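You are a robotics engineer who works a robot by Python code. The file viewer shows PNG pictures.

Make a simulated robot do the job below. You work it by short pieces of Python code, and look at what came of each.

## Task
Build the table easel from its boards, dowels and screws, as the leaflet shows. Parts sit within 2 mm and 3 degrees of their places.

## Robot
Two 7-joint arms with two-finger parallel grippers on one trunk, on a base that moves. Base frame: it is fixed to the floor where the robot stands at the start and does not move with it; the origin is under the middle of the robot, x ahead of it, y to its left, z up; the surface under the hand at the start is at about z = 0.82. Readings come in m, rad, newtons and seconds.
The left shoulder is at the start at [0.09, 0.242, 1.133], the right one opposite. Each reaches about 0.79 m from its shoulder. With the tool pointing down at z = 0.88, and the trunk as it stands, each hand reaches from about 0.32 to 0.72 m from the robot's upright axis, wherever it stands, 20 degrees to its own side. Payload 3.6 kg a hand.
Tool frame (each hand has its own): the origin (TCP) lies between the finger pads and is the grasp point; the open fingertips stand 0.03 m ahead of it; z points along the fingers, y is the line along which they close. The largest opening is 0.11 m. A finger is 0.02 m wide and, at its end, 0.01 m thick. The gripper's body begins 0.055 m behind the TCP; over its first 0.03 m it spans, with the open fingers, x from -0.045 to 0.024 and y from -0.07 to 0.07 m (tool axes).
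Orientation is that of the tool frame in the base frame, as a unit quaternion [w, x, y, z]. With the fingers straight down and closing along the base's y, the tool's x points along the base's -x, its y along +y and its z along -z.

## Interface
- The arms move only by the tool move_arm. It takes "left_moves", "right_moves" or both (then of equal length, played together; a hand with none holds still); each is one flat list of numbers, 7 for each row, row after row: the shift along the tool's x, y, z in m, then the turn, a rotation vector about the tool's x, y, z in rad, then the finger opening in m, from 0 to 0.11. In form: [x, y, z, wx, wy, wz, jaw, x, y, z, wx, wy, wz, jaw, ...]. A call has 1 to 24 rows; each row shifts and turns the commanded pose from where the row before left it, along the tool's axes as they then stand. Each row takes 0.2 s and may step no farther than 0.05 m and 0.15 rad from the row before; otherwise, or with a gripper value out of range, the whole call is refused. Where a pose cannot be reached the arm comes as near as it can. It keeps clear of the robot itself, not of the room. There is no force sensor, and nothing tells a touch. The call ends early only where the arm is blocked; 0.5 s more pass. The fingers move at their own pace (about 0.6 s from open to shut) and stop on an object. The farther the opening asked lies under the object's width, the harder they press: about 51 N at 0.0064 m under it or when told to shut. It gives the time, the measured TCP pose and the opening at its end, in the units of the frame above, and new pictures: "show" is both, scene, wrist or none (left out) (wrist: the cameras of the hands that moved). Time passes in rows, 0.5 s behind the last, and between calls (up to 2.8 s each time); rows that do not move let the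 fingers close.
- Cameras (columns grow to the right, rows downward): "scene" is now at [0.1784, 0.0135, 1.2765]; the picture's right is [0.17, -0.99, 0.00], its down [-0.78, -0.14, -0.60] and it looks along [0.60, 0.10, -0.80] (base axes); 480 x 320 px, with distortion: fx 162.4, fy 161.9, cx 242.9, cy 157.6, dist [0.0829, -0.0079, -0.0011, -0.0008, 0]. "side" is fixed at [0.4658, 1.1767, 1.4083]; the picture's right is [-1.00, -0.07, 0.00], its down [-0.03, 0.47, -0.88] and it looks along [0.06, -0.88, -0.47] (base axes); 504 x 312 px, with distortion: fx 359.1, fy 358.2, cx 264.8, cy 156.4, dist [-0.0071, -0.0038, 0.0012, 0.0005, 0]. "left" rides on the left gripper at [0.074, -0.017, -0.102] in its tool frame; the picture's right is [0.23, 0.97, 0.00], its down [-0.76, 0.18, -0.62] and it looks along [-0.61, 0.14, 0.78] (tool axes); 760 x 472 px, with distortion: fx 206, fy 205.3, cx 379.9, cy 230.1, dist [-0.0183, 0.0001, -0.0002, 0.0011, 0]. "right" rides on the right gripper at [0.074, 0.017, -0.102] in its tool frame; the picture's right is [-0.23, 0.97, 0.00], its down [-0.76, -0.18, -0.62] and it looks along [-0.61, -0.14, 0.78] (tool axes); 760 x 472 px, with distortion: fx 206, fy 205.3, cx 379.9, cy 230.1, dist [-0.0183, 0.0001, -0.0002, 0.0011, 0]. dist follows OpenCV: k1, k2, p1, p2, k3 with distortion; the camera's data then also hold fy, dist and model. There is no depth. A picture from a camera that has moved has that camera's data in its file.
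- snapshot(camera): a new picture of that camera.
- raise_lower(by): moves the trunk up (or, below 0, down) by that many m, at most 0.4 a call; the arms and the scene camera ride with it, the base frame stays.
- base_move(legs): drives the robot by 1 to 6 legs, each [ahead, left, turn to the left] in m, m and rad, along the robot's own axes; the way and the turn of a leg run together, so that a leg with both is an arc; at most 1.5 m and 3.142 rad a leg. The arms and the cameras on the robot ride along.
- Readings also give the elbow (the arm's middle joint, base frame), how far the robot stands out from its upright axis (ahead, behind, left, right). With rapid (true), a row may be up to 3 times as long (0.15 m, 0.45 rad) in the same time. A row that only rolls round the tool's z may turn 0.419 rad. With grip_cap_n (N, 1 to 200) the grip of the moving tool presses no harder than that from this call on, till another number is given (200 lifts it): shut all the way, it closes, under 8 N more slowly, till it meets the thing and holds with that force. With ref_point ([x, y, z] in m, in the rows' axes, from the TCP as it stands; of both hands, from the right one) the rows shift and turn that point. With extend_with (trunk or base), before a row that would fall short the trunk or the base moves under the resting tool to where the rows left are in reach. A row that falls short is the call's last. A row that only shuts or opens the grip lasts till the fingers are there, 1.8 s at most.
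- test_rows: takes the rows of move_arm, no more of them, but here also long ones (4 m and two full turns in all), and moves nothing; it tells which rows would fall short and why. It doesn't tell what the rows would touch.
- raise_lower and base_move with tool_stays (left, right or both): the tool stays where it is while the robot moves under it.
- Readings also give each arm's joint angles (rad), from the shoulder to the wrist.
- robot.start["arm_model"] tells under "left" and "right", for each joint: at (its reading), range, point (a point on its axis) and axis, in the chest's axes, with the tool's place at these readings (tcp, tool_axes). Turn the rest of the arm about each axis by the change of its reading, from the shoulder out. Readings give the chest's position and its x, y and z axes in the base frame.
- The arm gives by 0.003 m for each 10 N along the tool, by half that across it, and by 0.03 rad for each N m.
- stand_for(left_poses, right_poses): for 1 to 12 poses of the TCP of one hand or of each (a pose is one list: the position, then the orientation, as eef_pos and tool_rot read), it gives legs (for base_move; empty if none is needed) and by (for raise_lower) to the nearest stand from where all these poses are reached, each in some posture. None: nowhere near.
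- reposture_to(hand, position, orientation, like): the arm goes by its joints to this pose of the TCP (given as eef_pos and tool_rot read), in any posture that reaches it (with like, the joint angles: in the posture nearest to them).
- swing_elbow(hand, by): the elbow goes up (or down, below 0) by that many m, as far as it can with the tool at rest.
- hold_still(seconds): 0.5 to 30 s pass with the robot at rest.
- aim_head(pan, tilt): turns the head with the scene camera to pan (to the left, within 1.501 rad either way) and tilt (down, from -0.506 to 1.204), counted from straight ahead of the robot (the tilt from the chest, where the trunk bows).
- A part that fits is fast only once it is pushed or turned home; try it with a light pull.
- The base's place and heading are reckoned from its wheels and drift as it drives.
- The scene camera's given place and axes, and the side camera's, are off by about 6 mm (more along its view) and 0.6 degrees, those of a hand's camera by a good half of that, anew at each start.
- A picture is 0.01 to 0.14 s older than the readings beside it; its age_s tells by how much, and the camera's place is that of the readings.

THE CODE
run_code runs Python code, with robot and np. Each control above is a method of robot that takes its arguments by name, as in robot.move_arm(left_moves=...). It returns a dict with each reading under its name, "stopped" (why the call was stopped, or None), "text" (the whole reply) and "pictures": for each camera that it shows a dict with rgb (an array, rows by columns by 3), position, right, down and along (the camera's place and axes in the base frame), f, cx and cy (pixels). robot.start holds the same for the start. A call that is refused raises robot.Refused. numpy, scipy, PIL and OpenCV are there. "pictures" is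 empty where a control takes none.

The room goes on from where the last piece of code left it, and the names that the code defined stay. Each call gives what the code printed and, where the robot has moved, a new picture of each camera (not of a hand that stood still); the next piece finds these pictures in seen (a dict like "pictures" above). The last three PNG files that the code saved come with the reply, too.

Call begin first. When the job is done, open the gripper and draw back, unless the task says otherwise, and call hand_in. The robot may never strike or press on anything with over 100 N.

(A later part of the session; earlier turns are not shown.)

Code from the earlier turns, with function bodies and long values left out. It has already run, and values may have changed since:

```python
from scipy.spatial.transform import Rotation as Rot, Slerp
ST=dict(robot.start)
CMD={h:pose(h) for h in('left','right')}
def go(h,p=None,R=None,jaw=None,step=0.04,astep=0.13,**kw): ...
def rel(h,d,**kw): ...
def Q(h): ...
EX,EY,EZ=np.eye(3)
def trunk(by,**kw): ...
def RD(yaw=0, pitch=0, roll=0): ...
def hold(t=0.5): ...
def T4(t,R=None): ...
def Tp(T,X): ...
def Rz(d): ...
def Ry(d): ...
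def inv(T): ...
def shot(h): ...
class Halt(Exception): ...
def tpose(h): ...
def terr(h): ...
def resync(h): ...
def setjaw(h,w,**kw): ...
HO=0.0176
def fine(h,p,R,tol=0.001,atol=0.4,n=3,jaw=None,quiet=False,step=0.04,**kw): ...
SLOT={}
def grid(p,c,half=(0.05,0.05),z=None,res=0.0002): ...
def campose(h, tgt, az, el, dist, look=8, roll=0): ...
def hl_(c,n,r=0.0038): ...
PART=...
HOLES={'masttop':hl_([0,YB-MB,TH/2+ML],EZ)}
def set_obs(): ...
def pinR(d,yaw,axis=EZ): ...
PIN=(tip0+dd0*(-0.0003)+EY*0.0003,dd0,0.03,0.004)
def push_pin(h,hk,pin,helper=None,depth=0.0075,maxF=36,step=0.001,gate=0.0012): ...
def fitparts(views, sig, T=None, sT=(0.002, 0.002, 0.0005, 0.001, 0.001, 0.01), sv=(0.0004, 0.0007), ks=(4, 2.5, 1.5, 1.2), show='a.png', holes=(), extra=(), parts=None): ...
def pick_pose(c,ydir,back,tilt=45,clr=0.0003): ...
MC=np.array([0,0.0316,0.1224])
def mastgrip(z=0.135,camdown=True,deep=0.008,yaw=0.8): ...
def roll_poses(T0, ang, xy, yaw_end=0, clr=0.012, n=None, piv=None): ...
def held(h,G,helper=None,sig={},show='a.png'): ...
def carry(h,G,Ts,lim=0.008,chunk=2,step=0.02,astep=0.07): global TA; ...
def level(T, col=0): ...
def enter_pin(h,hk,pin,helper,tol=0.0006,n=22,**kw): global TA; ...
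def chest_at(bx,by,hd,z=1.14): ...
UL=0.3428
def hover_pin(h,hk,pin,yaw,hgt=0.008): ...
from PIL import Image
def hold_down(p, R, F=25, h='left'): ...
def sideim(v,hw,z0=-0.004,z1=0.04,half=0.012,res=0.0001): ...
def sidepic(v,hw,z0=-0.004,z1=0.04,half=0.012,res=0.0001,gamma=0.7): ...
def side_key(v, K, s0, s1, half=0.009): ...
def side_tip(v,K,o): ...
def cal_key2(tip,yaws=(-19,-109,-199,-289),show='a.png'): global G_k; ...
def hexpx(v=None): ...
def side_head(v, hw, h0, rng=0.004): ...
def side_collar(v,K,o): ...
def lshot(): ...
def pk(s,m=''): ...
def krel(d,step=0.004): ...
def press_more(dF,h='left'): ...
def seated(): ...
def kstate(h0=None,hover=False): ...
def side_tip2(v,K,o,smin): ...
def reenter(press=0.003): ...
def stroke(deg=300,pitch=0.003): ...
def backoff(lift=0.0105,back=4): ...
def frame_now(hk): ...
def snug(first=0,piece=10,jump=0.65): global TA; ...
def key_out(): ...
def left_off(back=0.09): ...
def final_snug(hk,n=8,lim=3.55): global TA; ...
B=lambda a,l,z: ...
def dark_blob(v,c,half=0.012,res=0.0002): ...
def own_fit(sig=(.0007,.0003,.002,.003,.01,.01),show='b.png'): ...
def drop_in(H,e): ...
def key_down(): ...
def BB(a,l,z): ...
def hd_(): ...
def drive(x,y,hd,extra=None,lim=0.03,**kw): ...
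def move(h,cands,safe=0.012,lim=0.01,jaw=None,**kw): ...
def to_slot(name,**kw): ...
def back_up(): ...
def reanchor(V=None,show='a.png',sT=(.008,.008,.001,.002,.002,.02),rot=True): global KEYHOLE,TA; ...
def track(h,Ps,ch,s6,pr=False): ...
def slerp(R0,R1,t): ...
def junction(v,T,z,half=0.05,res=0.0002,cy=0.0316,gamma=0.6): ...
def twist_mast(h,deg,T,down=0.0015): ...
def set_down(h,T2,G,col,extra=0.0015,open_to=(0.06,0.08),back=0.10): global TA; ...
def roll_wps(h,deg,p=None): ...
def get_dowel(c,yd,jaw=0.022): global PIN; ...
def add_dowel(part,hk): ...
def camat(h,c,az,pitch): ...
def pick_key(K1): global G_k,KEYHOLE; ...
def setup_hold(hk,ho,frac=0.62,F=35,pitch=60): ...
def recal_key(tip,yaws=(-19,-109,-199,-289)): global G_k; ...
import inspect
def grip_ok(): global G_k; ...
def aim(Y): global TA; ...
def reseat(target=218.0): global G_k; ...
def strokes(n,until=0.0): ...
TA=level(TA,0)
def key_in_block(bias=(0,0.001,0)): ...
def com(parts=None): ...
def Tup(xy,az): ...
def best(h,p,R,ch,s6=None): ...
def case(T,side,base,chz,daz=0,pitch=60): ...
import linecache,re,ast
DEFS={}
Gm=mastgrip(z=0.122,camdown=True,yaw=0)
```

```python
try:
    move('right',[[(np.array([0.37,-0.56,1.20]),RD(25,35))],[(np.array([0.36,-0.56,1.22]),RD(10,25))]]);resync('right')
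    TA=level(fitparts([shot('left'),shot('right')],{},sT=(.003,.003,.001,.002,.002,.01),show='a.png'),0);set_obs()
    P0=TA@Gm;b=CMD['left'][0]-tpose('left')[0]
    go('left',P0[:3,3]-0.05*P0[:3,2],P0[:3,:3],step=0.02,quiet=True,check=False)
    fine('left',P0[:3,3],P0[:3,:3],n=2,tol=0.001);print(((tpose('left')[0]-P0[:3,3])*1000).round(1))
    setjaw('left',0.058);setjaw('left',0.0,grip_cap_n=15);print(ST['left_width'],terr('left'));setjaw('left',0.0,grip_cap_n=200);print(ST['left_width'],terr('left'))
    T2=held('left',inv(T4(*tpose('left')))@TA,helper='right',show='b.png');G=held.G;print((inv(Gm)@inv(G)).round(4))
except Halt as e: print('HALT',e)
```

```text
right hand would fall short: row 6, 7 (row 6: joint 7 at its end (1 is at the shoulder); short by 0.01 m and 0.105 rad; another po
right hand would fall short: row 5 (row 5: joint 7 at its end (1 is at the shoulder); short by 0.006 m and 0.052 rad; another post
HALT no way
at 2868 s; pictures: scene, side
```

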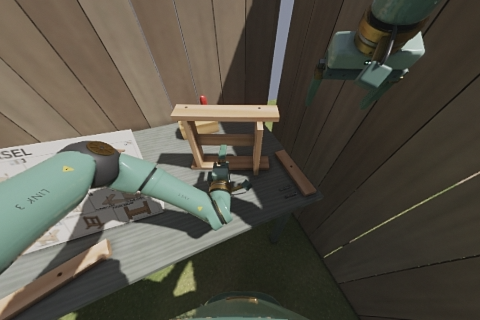

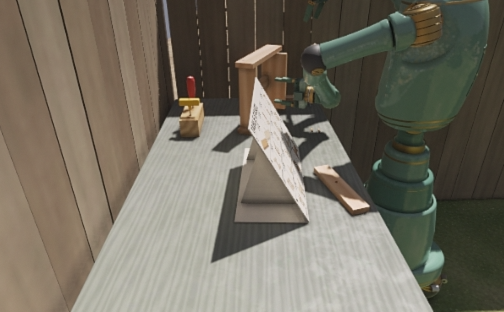

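```python
try:
    move('right',[[(np.array([0.37,-0.56,1.20]),RD(0,25))],[(np.array([0.36,-0.56,1.22]),RD(-10,25))]]);resync('right')
    TA=level(fitparts([shot('left'),shot('right')],{},sT=(.003,.003,.001,.002,.002,.01),show='a.png'),0);set_obs()
    P0=TA@Gm
    go('left',P0[:3,3]-0.05*P0[:3,2],P0[:3,:3],step=0.02,quiet=True,check=False)
    fine('left',P0[:3,3],P0[:3,:3],n=2,tol=0.001);print(((tpose('left')[0]-P0[:3,3])*1000).round(1))
    setjaw('left',0.058);setjaw('left',0.0,grip_cap_n=15);print(ST['left_width'],terr('left'));setjaw('left',0.0,grip_cap_n=200);print(ST['left_width'],terr('left'))
    T2=held('left',inv(T4(*tpose('left')))@TA,helper='right',show='b.png');G=held.G;print((inv(Gm)@inv(G)).round(4))
except Halt as e: print('HALT',e)
```

```text
ok, clearance 0.057
right at [ 0.3686 -0.5616  1.1998] [ 2.22   1.152 -1.824  2.1   -2.011  1.616 -2.902] elb [0.0526, -0.7255, 1.3325] clear 0.057 fenceR w 0.0999
 fit: pts [(301, 335), (622, 652)] med px 0.15
  frame [ 1.3  0.7 -0.5] [0.   0.04 0.1 ] sd [0.3 0.3 0.3]
  near {'asm': (0.015, 'hand', [0.61, -0.26, 0.96])}
left fine err [ 0.9 -0.7  0.5] 0.36 deg iters 1
[ 0.9 -0.7  0.5]
0.0499 (array([ 0.4, -1. ,  0.7]), array([ 0.02,  0.05, -0.  ]))
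0.0496 (array([ 0.4, -1. ,  0.7]), array([ 0.02,  0.04, -0.01]))
 fit: pts [(130, 138), (448, 472)] med px 0.13
  frame [-0.5 -0.6  0.2] [ 0.06  0.13 -0.09] sd [0.3 0.3 0.3]
  w 0.0496 lowest mm 0.2
[[ 1.      0.0004 -0.0014  0.0001]
 [-0.0004  1.     -0.0016 -0.0005]
 [ 0.0014  0.0016  1.      0.001 ]
 [ 0.      0.      0.      1.    ]]
at 2875 s; pictures: scene, right, left, side, a.png, b.png
```

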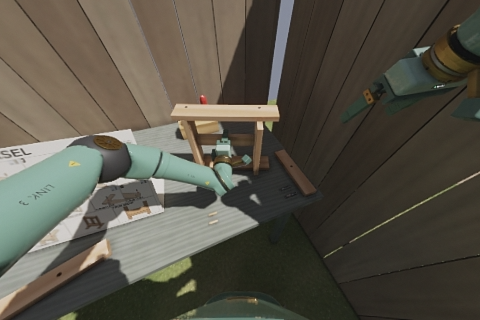

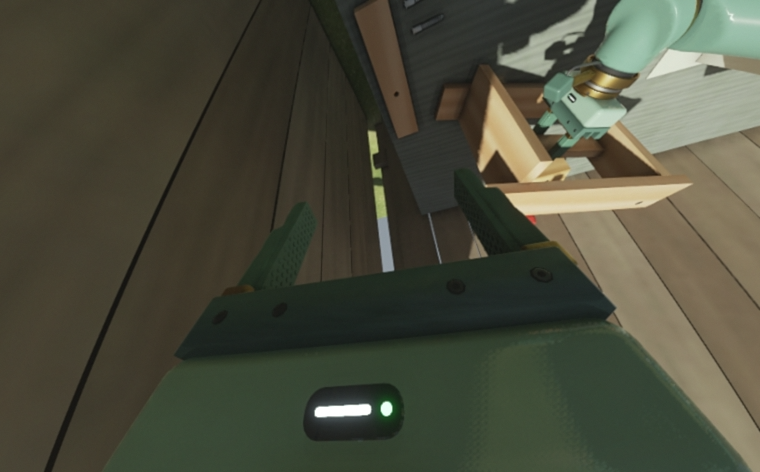

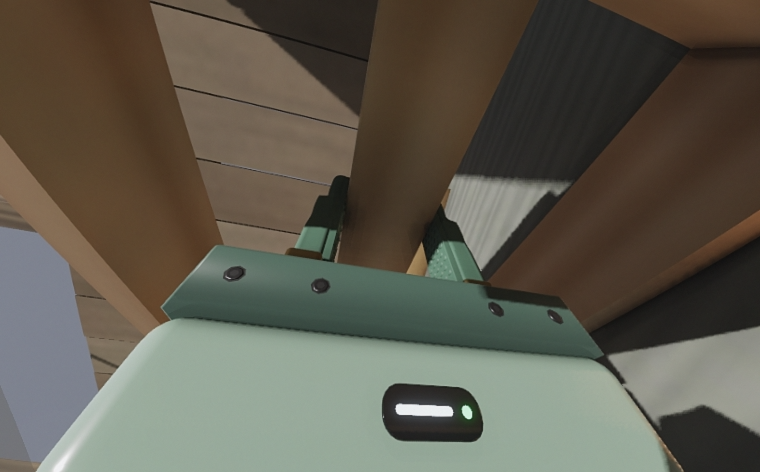

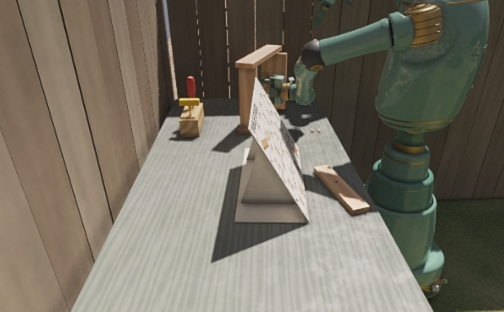

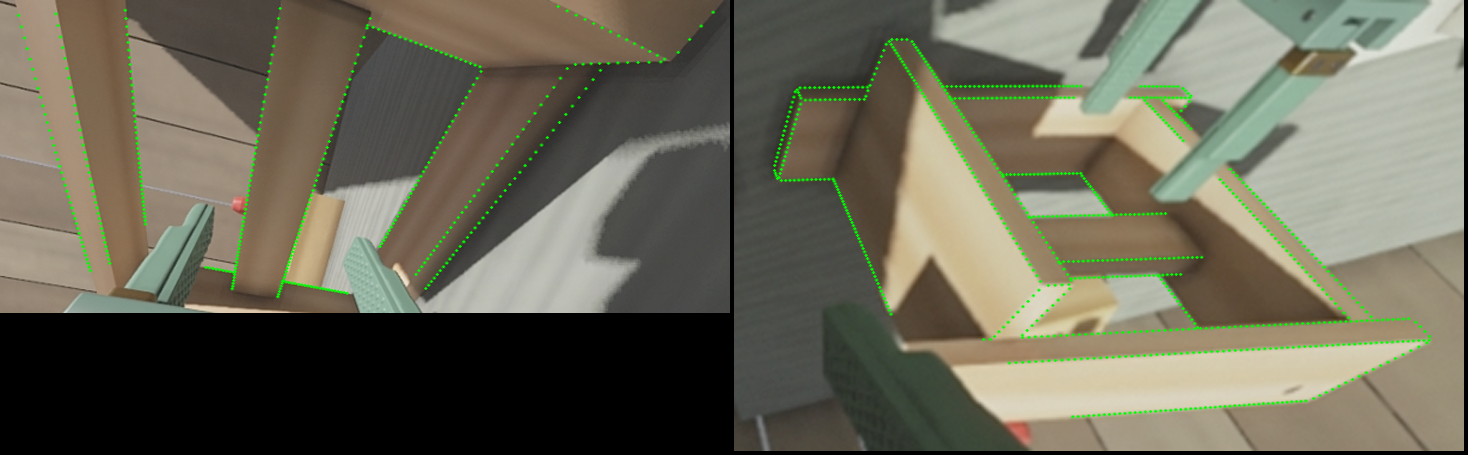

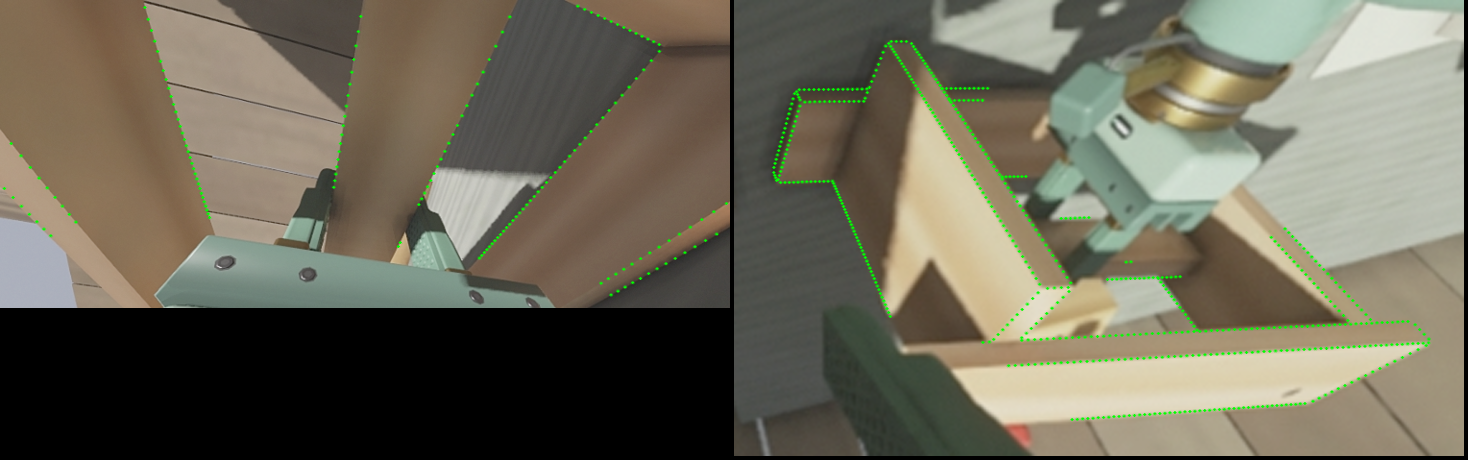

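```python
G0=G.copy()
rel('left',[0,0,0.010],step=0.003,quiet=True,check=False);hold(1.5)
T2=held('left',G0,helper='right',show='b.png');G=held.G;D=inv(G0)@G;print(np.degrees(Rot.from_matrix(D[:3,:3]).as_rotvec()).round(2),(Tp(D,MC)-MC)*1000,terr('left'))
```

```text
fit: pts [(132, 138), (444, 472)] med px 0.14
  frame [ 0.3 -0.3  0. ] [-0.06 -0.08  0.04] sd [0.3 0.3 0.3]
  w 0.0496 lowest mm 10.4
[ 0.04 -0.04 -0.09] [ 0.0345  0.3199 -0.2426] (array([ 0. , -0.6,  1.6]), array([ 0.37, -0.07,  0.02]))
at 2879 s; pictures: scene, left, side, b.png
```

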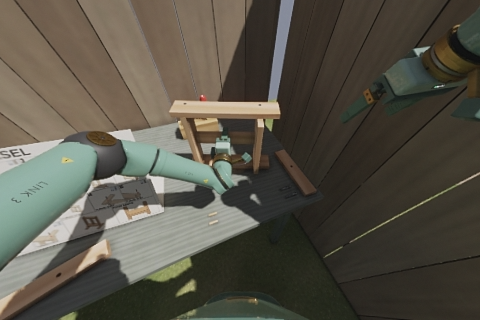

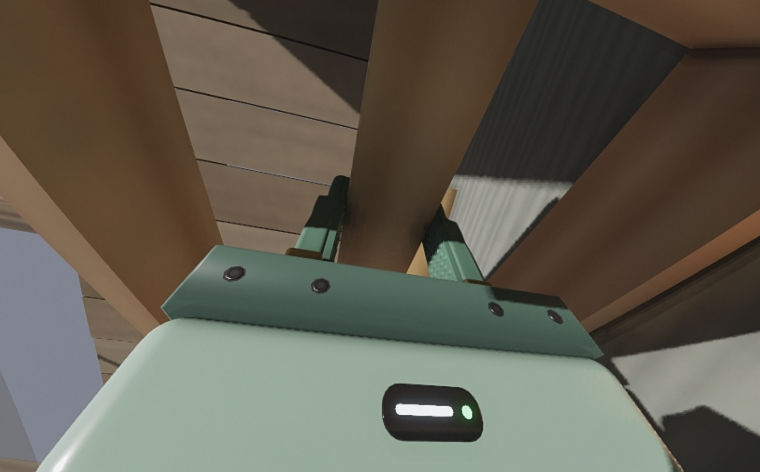

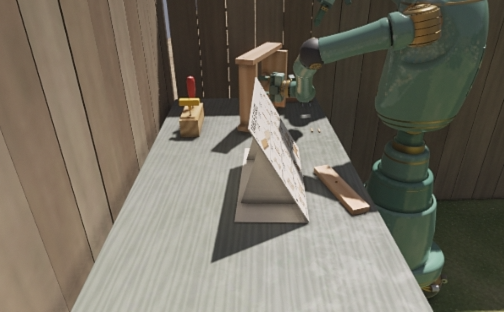

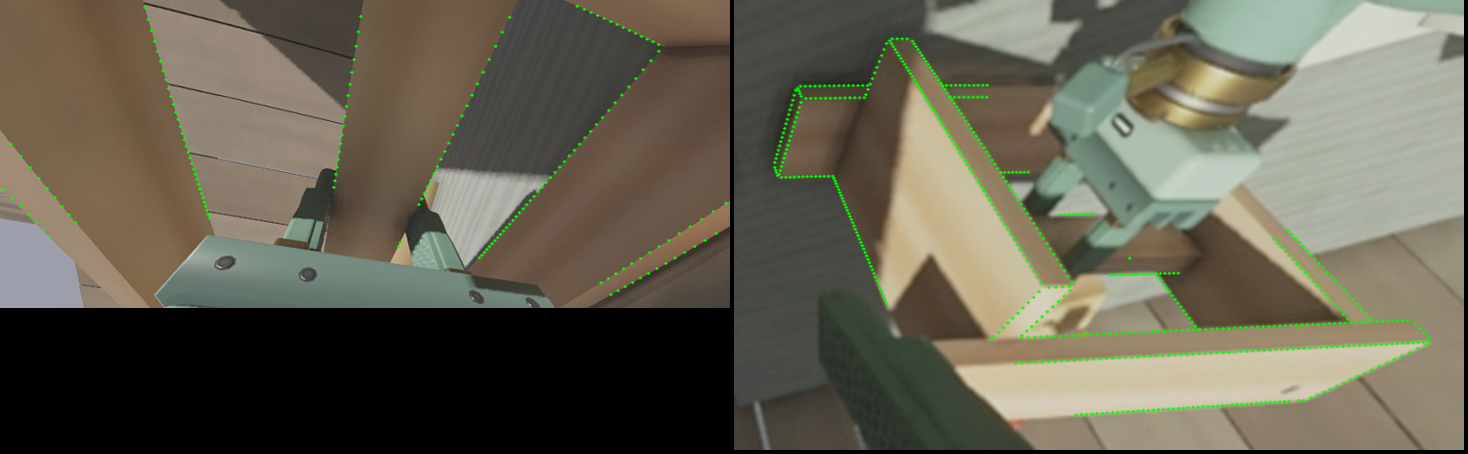

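```python
try:
    resync('left');Tl=level(T2,0);c0=Tp(Tl,MC)[:2];c1=np.array([0.577,-0.257]);n=12
    Ts=[roll_poses(Tl,-90,c0+(c1-c0)*i/n,0,clr=0.011,n=n)[i] for i in range(n+1)]
    carry('left',G,Ts[:7]);T2=held('left',G,helper='right',show='a.png');G=held.G;D=inv(G0)@G;print(np.degrees(Rot.from_matrix(D[:3,:3]).as_rotvec()).round(2),(Tp(D,MC)-MC)*1000)
    carry('left',G,Ts[7:]);T2=held('left',G,helper='right',show='b.png');G=held.G;D=inv(G0)@G;print(np.degrees(Rot.from_matrix(D[:3,:3]).as_rotvec()).round(2),(Tp(D,MC)-MC)*1000);print(T2.round(4))
except Halt as e: print('HALT',e)
```

```text
part clearance (0.042, 'foot1')
left at [ 0.5884 -0.254   1.0454] [ 1.36   0.365 -1.878  1.672  0.112 -1.705 -1.456] elb [0.3983, 0.0597, 1.158] worst (0.11066486396270621, 'asm') w 0.0496
 fit: pts [(120, 138), (318, 341)] med px 0.17
  frame [ 0.2 -0.1 -0.5] [ 0.08  0.04 -0.06] sd [0.3 0.3 0.3]
  w 0.0496 lowest mm 10.8
[ 0.04  0.03 -0.01] [-0.3862  0.5496  0.0771]
  part clearance (0.084, 'leaflet')
left at [ 0.5688 -0.2536  0.992 ] [ 1.098  0.361 -1.705  1.597 -0.14  -1.62  -0.791] elb [0.364, 0.0628, 1.0902] worst (0.09212213718924761, 'leaflet') w 0.0496
 fit: pts [(134, 138), (508, 529)] med px 0.15
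  frame [ 0.2 -0.3  0.2] [-0.04 -0.01 -0.01] sd [0.3 0.3 0.3]
  w 0.0496 lowest mm 11.4
[ 0.01  0.   -0.  ] [-0.6757  0.8376 -0.1747]
[[ 0.2446  0.9696 -0.0018  0.5465]
 [ 0.9696 -0.2446  0.0021 -0.2497]
 [ 0.0016 -0.0022 -1.      1.1148]
 [ 0.      0.      0.      1.    ]]
at 2890 s; pictures: scene, left, side, a.png, b.png
```

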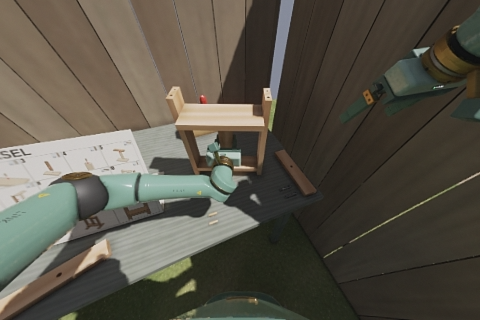

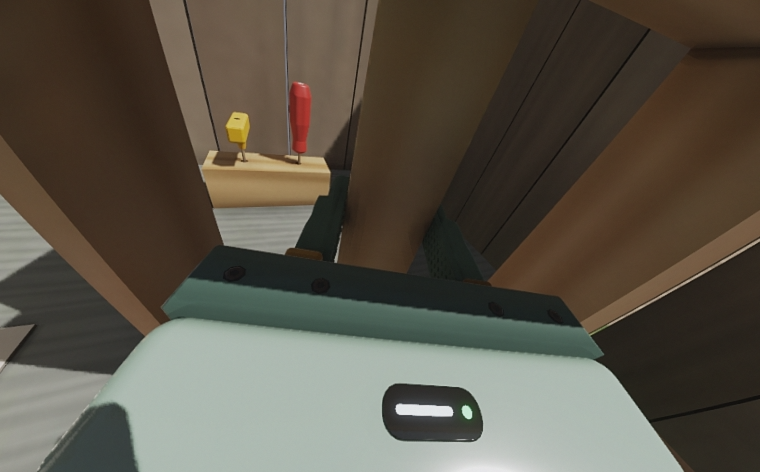

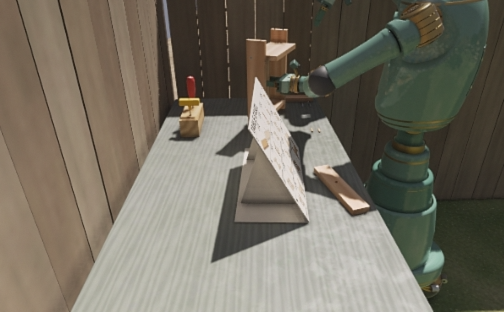

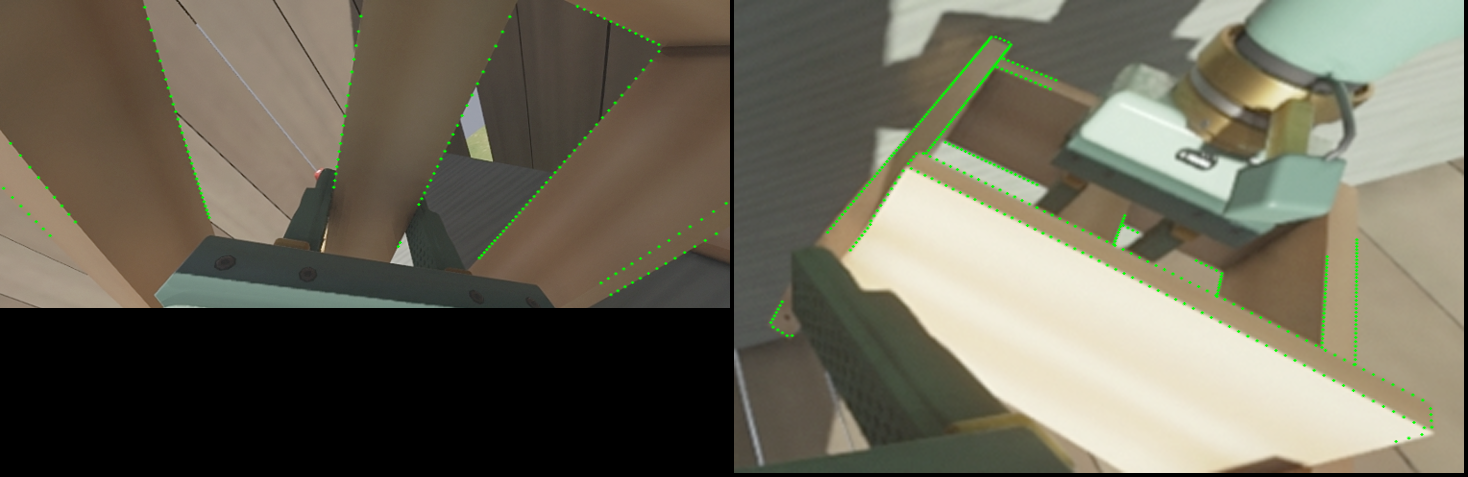

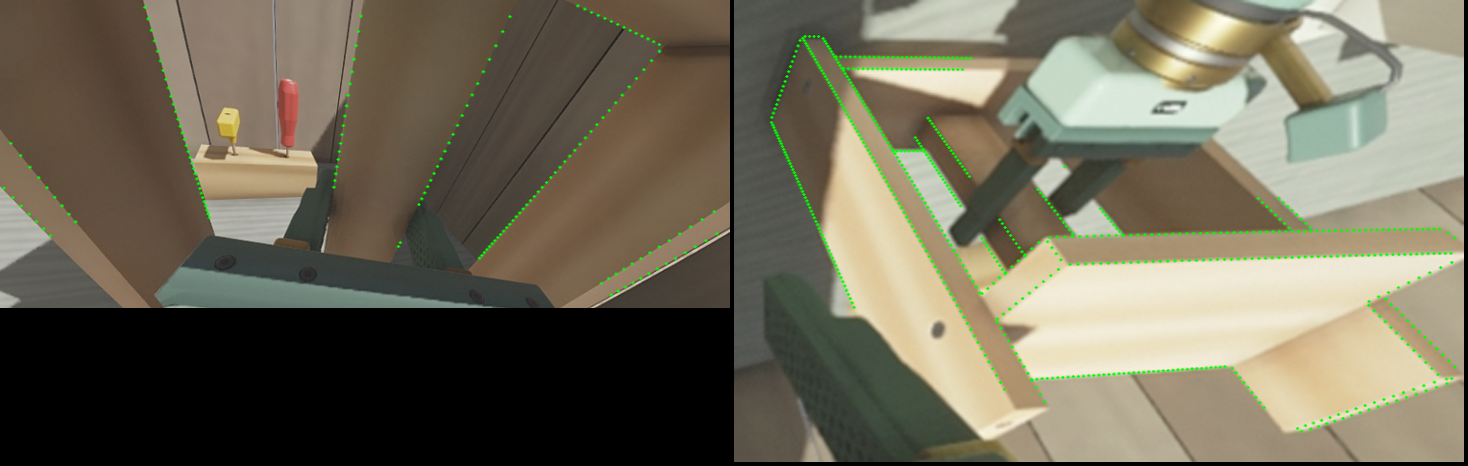

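```python
try:
    set_down('left',T2,G,2)
    TA=level(fitparts([shot('left'),shot('right')],{},sT=(.003,.003,.001,.003,.003,.01),show='a.png'),2);set_obs();print(TA.round(4))
except Halt as e: print('HALT',e)
```

```text
(array([-0.6,  0. , -0. ]), array([-0.39,  0.16,  0.03]))
   (array([ 0. , -0.3, -0.7]), array([-0.25,  0.12, -0.01]))
   (array([ 0.2, -0.3,  0.5]), array([-0.28,  0.13, -0.04]))
   (array([ 0.2, -0.2,  0.1]), array([ 0.03,  0.03, -0.06]))
 fit: pts [(325, 335), (657, 685)] med px 0.21
  frame [ 0.6  0.3 -1.2] [-0.01  0.11  0.08] sd [0.3 0.3 0.3]
[[ 0.2433  0.9699 -0.      0.5469]
 [ 0.9699 -0.2433 -0.     -0.2491]
 [-0.     -0.     -1.      1.1031]
 [ 0.      0.      0.      1.    ]]
at 2898 s; pictures: scene, left, side, a.png
```

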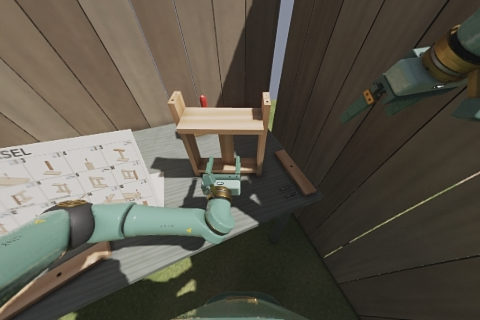

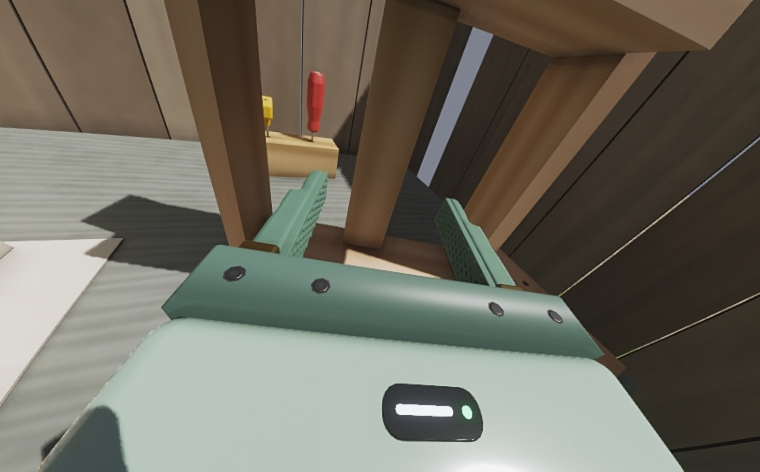

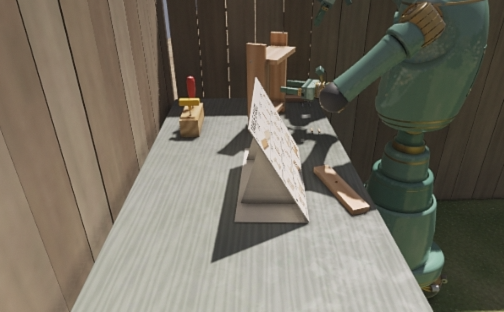

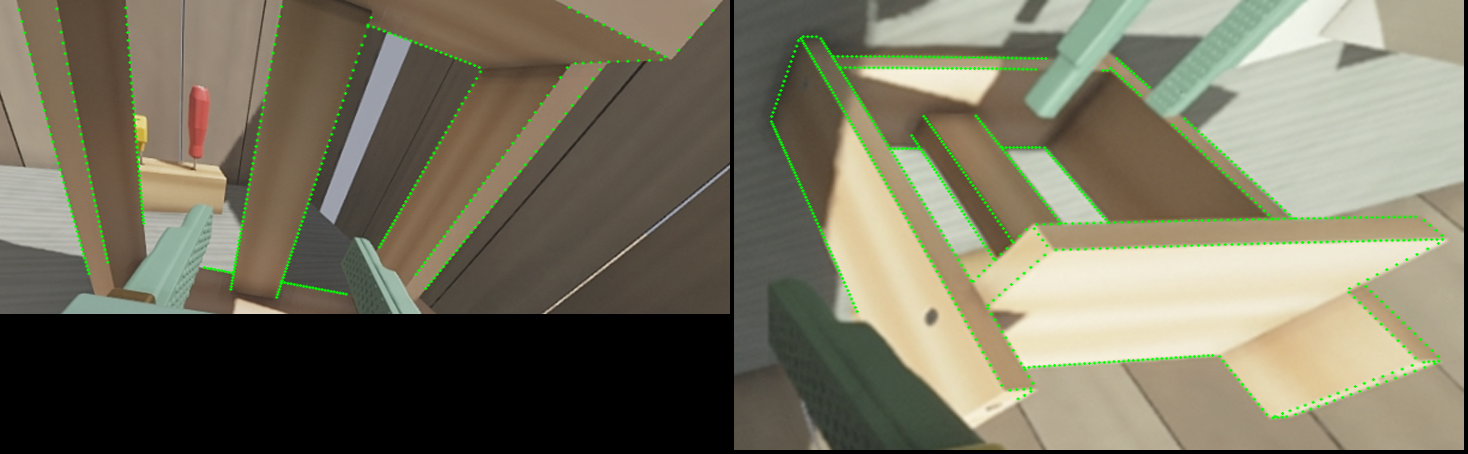

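```python
try:
    p0,R0=CMD['left'];f=R0[:,2];a=p0-0.05*f+[0,0.03,0]
    c=[]
    for dy in(0.05,0.1):
        b=a+[0.0,dy,0.12];cc=a+[0.03,dy+0.04,0.27]
        c.append([(a,R0),(b,R0@Rz(-50)),(b+[0.0,0.02,0.08],R0@Rz(-100)),(cc,RD(-30,75)@Rz(40)),(cc+[0.03,0,0.02],RD(-45,60))])
    move('left',c,jaw=0.06);resync('left')
except Halt as e: print('HALT',e)
```

```text
left hand would fall short: row 7, 8, 9, 10, 11, 12, 13, 14, 15, 16, 17, 18, 19 (row 7: joint 4 at its end (1 is at the shoulder);
left hand would fall short: row 6, 7, 8, 9, 10, 11, 12, 13, 14, 15, 16, 17, 18, 19 (row 6: joint 4 at its end (1 is at the shoulde
HALT no way
at 2898 s; pictures: scene, side
```

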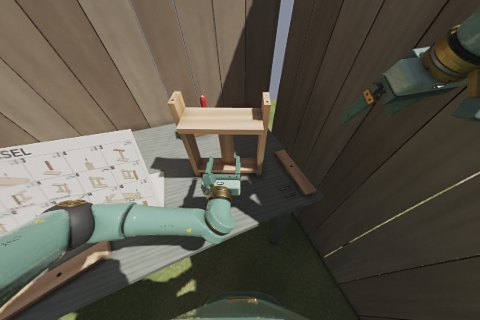

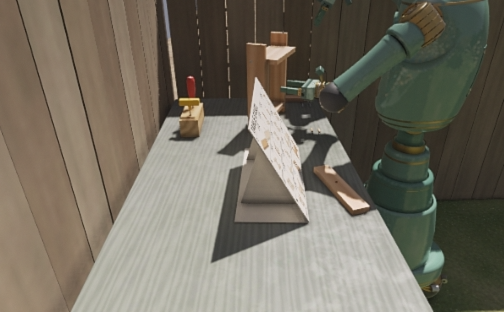

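```python
try:
    p0,R0=CMD['left'];f=R0[:,2];a=p0-0.035*f
    c=[]
    for dy in(0.0,-0.03):
        w=[(a,R0)]+[(a,R0@Rz(-t)) for t in(60,120,180)]
        w+=[(a+[0,dy,0.06],RD(-14,70)),(a+[0,dy,0.14],RD(-20,50)),(a+[0.0,dy,0.22],RD(-25,45)),(np.array([0.50,-0.17,1.26]),RD(-50,50))]
        c.append(w)
    move('left',c,jaw=0.06);resync('left')
except Halt as e: print('HALT',e)
```

```text
ok, clearance 0.023
left at [ 0.5011 -0.1663  1.2582] [ 1.342  0.714 -0.716  2.121  1.747 -1.819  1.114] elb [0.3809, 0.169, 1.1981] clear 0.147 leaflet w 0.0598
at 2912 s; pictures: scene, left, side
```

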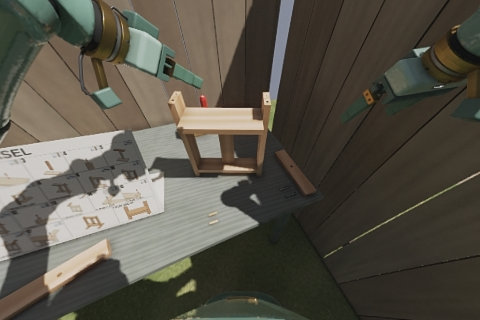

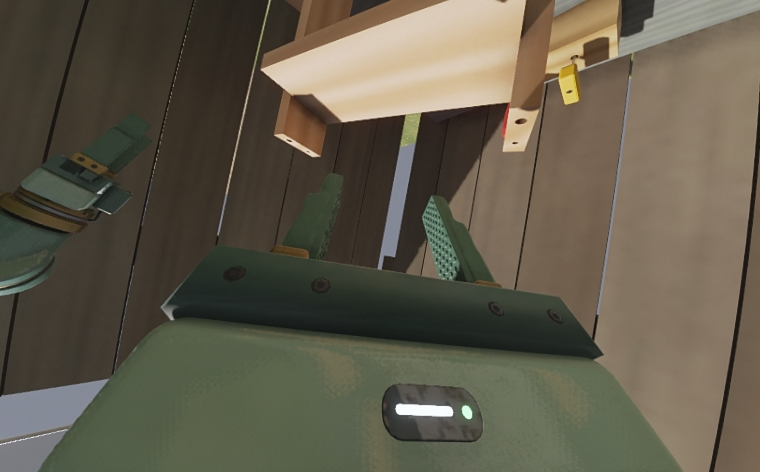

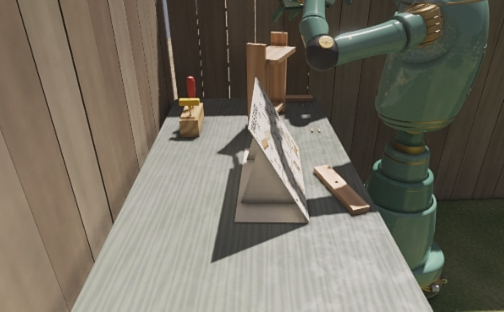

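```python
try:
    c=SLOT['d6'];p,R=pick_pose(c,96.7,0.0085,45)
    move('right',[[(np.array([0.38,-0.45,1.15]),RD(-45,0)),(np.array([0.37,-0.30,1.02]),RD(-83.3,-25)),(p+[0,0,0.05],R)],[(np.array([0.36,-0.45,1.12]),RD(-60,0)),(np.array([0.35,-0.30,1.0]),RD(-83.3,-30)),(p+[0,0,0.05],R)]],jaw=0.018);resync('right')
    v=shot('right');Image.fromarray(grid(v,(c[0]-0.014,c[1]),half=(0.04,0.04),res=0.000125)).save('a.png');print(c,Q('right'))
except Halt as e: print('HALT',e)
```

```text
ok, clearance 0.014
right at [ 0.3799 -0.1897  0.8997] [ 1.098  0.293 -1.527  1.517 -1.768  1.019 -1.218] elb [0.2274, -0.5487, 1.0928] clear 0.046 asm w 0.0177
[ 0.3787 -0.1658  0.    ] [ 1.098  0.293 -1.527  1.517 -1.768  1.019 -1.218]
at 2918 s; pictures: scene, right, side, a.png
```

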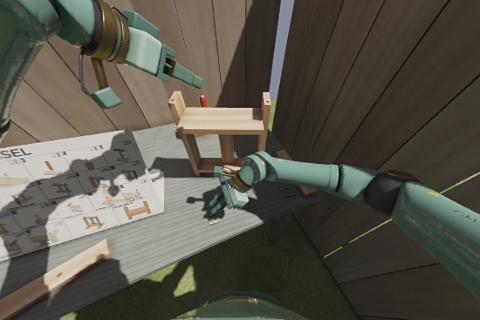

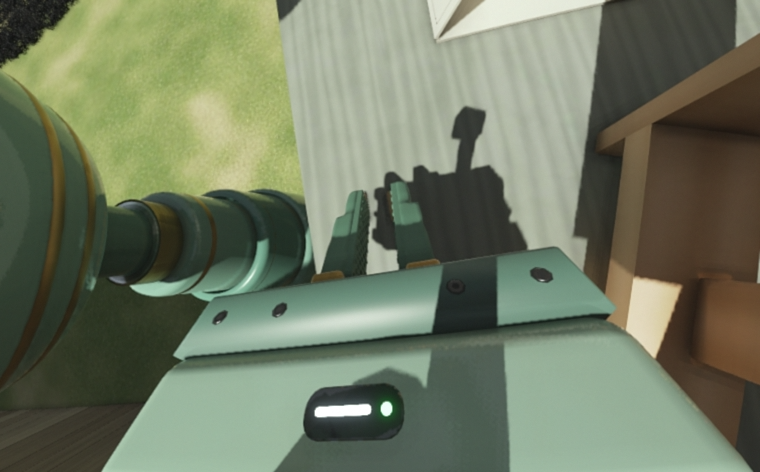

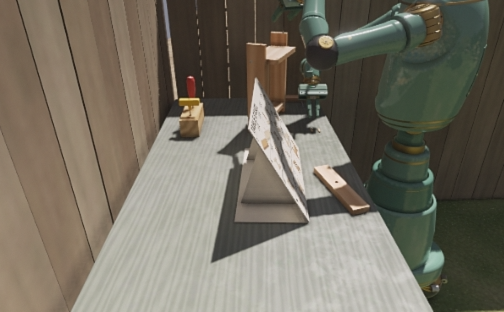

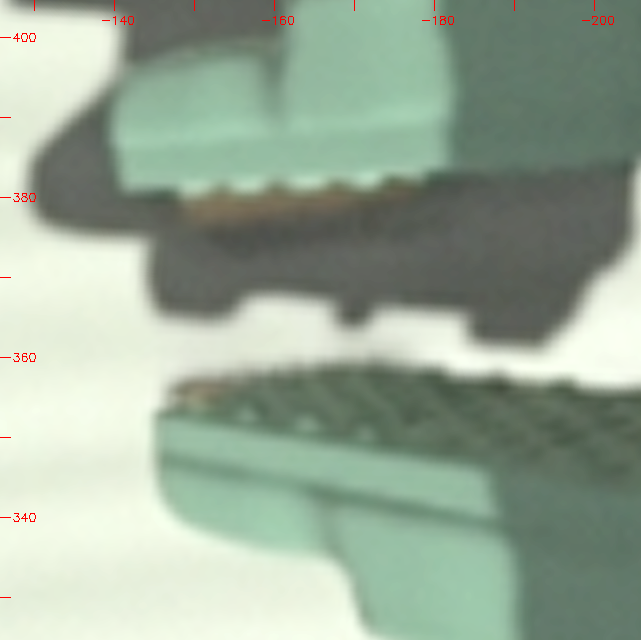

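```python
setjaw('right',0.07);rel('right',[0,-0.03,-0.01],quiet=True)
v=shot('right');Image.fromarray(grid(v,(c[0]-0.01,c[1]),half=(0.04,0.04),res=0.000125)).save('a.png')
```

```text
at 2920 s; pictures: scene, right, side, a.png
```

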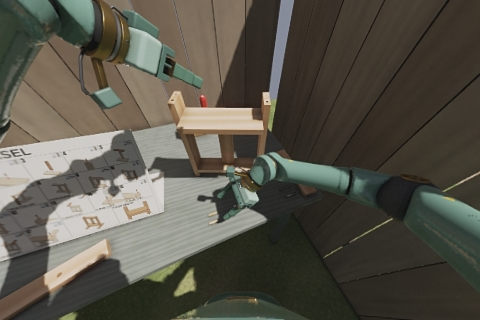

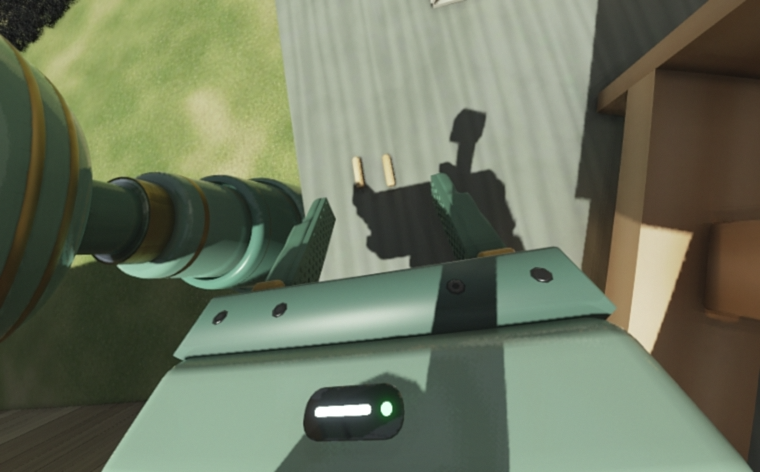

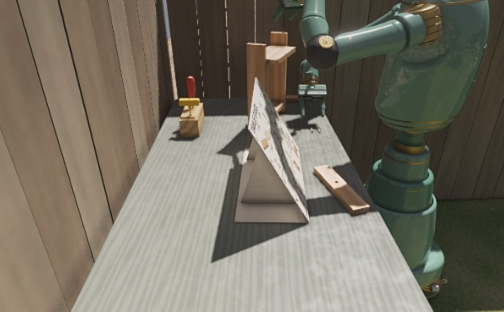

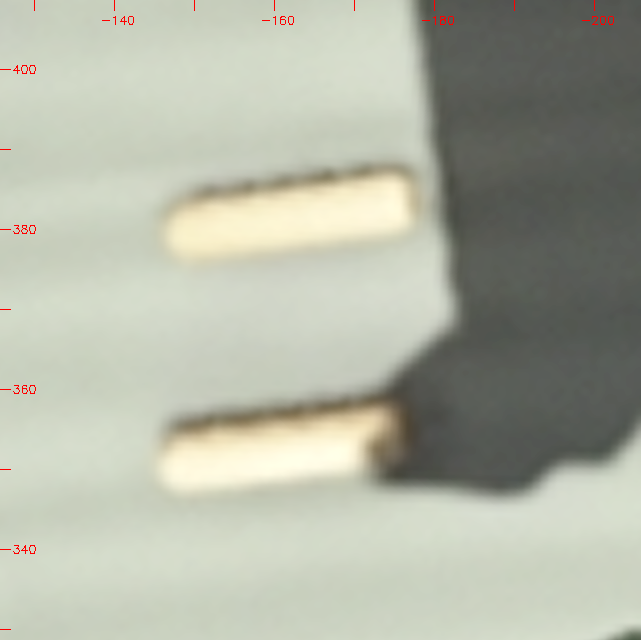

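```python
SLOT['d6']=np.array([0.382,-0.162,0]);SLOT['d5']=np.array([0.353,-0.161,0])
setjaw('right',0.018)
try:
    get_dowel(SLOT['d6'],97,jaw=0.018)
except Halt as e: print('HALT',e)
```

```text
width 0.0064 0.0064
 fit: pts [(17, 17)] med px 0.17
  inhand [-2.219   0.0396 -4.4389] [0.1393 0.1384 9.3628]
(array([0.0082, 0.    , 0.0424]), array([ 0.7071, -0.0044,  0.7071]), 0.03, 0.004)
at 2926 s; pictures: scene, right, side, b.png
```

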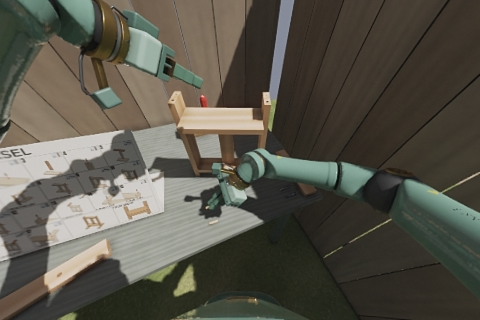

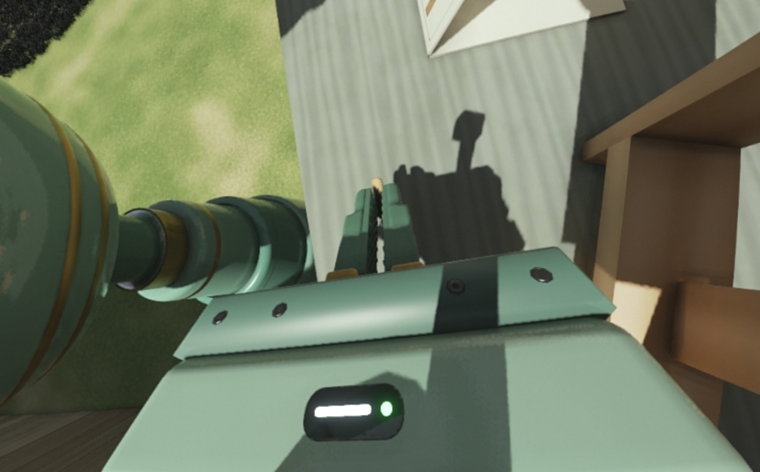

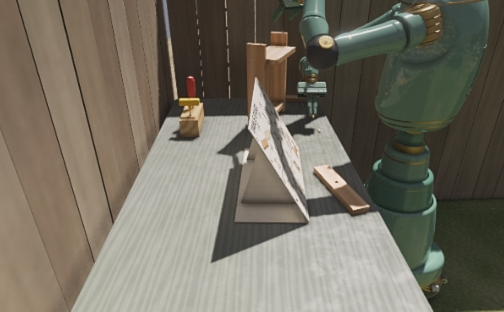

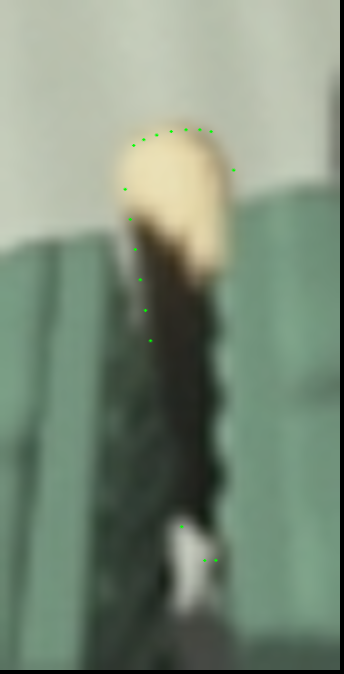

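```python
for k,u in(('dL','uL'),('dR','uR')):
    cc=PART[u][0][1][:3,3];HOLES[k]=hl_([cc[0],cc[1]-HO,cc[2]-UL/2],-EZ);HOLES['p'+k]=hl_([cc[0],cc[1]+HO,cc[2]-UL/2],-EZ,0.0025)
hw=Tp(TA,HOLES['dL'][1]);print(hw)
try:
    move('right',[[(np.array([0.36,-0.30,1.02]),RD(-83.3,-25)),(np.array([0.37,-0.43,1.15]),RD(-45,0)),(np.array([0.41,-0.43,1.20]),RD(-20,20))]]);resync('right')
    trunk(0.085);resync('left');resync('right')
    move('left',[[campose('left',hw,az_,25,0.28)] for az_ in(-90,-80,-70)]);resync('left')
    R=pinR(PIN[1],0,EZ);move('right',[[(hw+EZ*0.04-R@PIN[0],R)],[(hw+EZ*0.04-pinR(PIN[1],-10,EZ)@PIN[0],pinR(PIN[1],-10,EZ))]]);resync('right')
    V=[shot('right'),shot('left')]
    T=fitparts(V,{'uL':(.001,.001,.001,.002,.002,.002),'uR':(.001,.001,.001,.002,.002,.002)},holes=('dL','pdL','dR','pdR'),show='a.png')
except Halt as e: print('HALT',e)
```

```text
[ 0.5173 -0.376   1.1636]
ok, clearance 0.017
right at [ 0.4076 -0.4316  1.1984] [ 2.194  0.644 -1.803  1.97  -2.019  1.737 -2.26 ] elb [0.1741, -0.64, 1.3875] clear 0.125 fenceR w 0.0064
chest [0.0089, -0.1842, 1.342] [-0.456, 0.307] None {}
ok, clearance 0.093
left at [ 0.5377 -0.2415  1.2877] [ 1.264  0.553 -0.853  1.532  2.114 -1.395 -0.136] elb [0.3785, 0.1247, 1.2616] clear 0.172 asm w 0.0598
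ok, clearance 0.032
right at [ 0.4924 -0.3759  1.2403] [ 1.976  0.524 -1.892  1.925 -2.457  1.248 -2.098] elb [0.202, -0.6158, 1.4335] clear 0.146 fenceR w 0.0064
 fit: pts [(248, 266), (138, 139)] med px 0.27
  frame [-1.5  1.1 -0.4] [-0.    0.01  0.41] sd [0.3 0.4 0.3]
   uL [-0.23  0.1  -0.  ] [-0.05 -0.08 -0.02] sd [0.27 0.29 0.15] [0.1  0.09 0.1 ]
   uR [-1.24  1.63  1.33] [ 0.01  0.04 -0.02] sd [0.62 0.39 0.25] [0.1  0.11 0.11]
at 2938 s; pictures: scene, right, left, side, a.png
```

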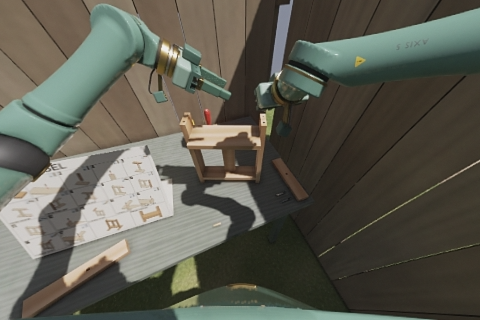

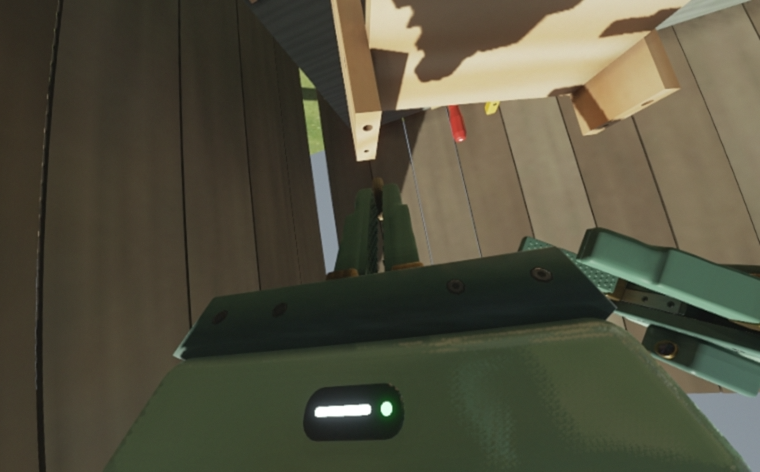

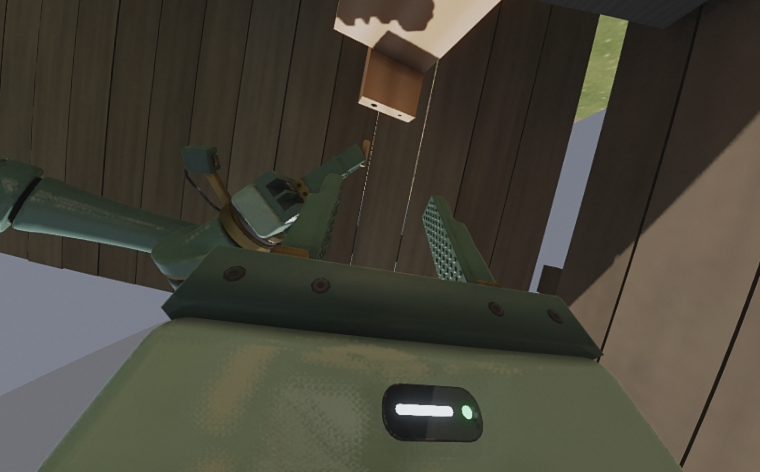

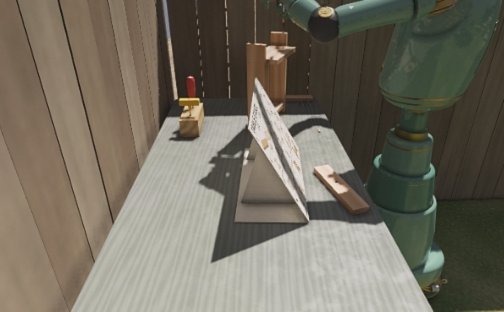

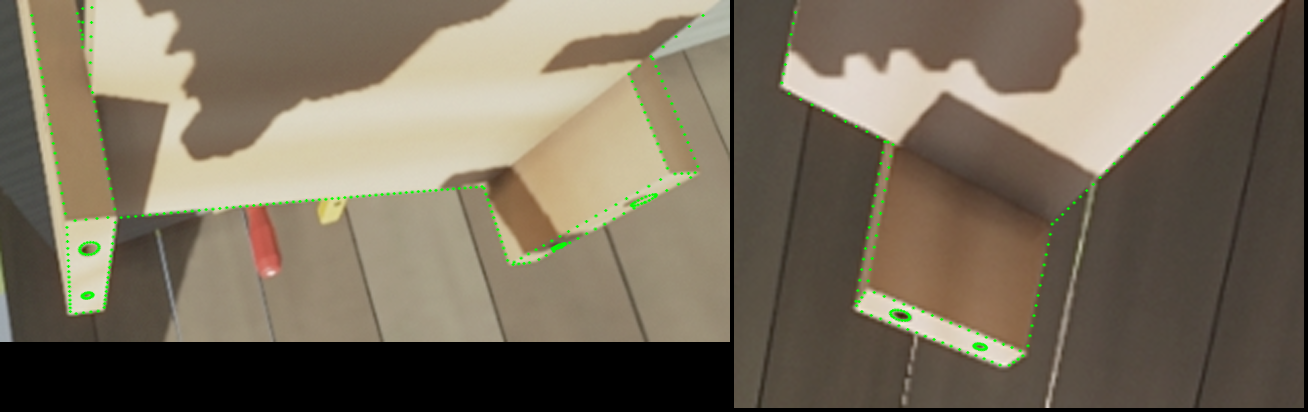

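```python
m=PART['uR'][0];Tn=m[1].copy();Tn[:3,3]=[0.1308,0.0206,0.1109];PART['uR']=[('box',Tn,m[2])]
cc=Tn[:3,3];HOLES['dR']=hl_([cc[0],cc[1]-HO,cc[2]-UL/2],-EZ);HOLES['pdR']=hl_([cc[0],cc[1]+HO,cc[2]-UL/2],-EZ,0.0025)
TA=level(fitparts(V,{},holes=('dL','pdL'),show=None),2);set_obs()
try:
    hover_pin('right','dL',PIN,0)
    ok=enter_pin('right','dL',PIN,'left')
    if ok: print(push_pin('right','dL',PIN,'left',depth=0.006,maxF=30))
except Halt as e: print('HALT',e)
```

```text
fit: pts [(212, 226), (138, 139)] med px 0.28
  frame [-1.   0.8 -0.6] [-0.04  0.04  0.28] sd [0.3 0.4 0.3]
  entered [[-0.3, -0.8, -9.4], [-0.4, -1.0, -3.6], [-0.9, -0.7, -2.2], [-0.0, 0.3, -1.9], [-0.1, -0.1, -0.8], [-0.4, -0.1, -0.1], [-0.5, -0.7, 1.0]]
  push (depth,N) [(1.3, 3), (1.9, 5), (2.6, 6), (2.6, 11), (3.4, 12), (3.6, 15), (4.2, 17), (4.5, 20), (4.6, 24), (5.1, 26), (5.9, 27), (5.7, 33)] lat [-1.7 -0.5  0. ]
(np.float64(0.005704163447999347), np.float64(32.518603086702726))
at 2949 s; pictures: scene, right, side, a.png, b.png
```

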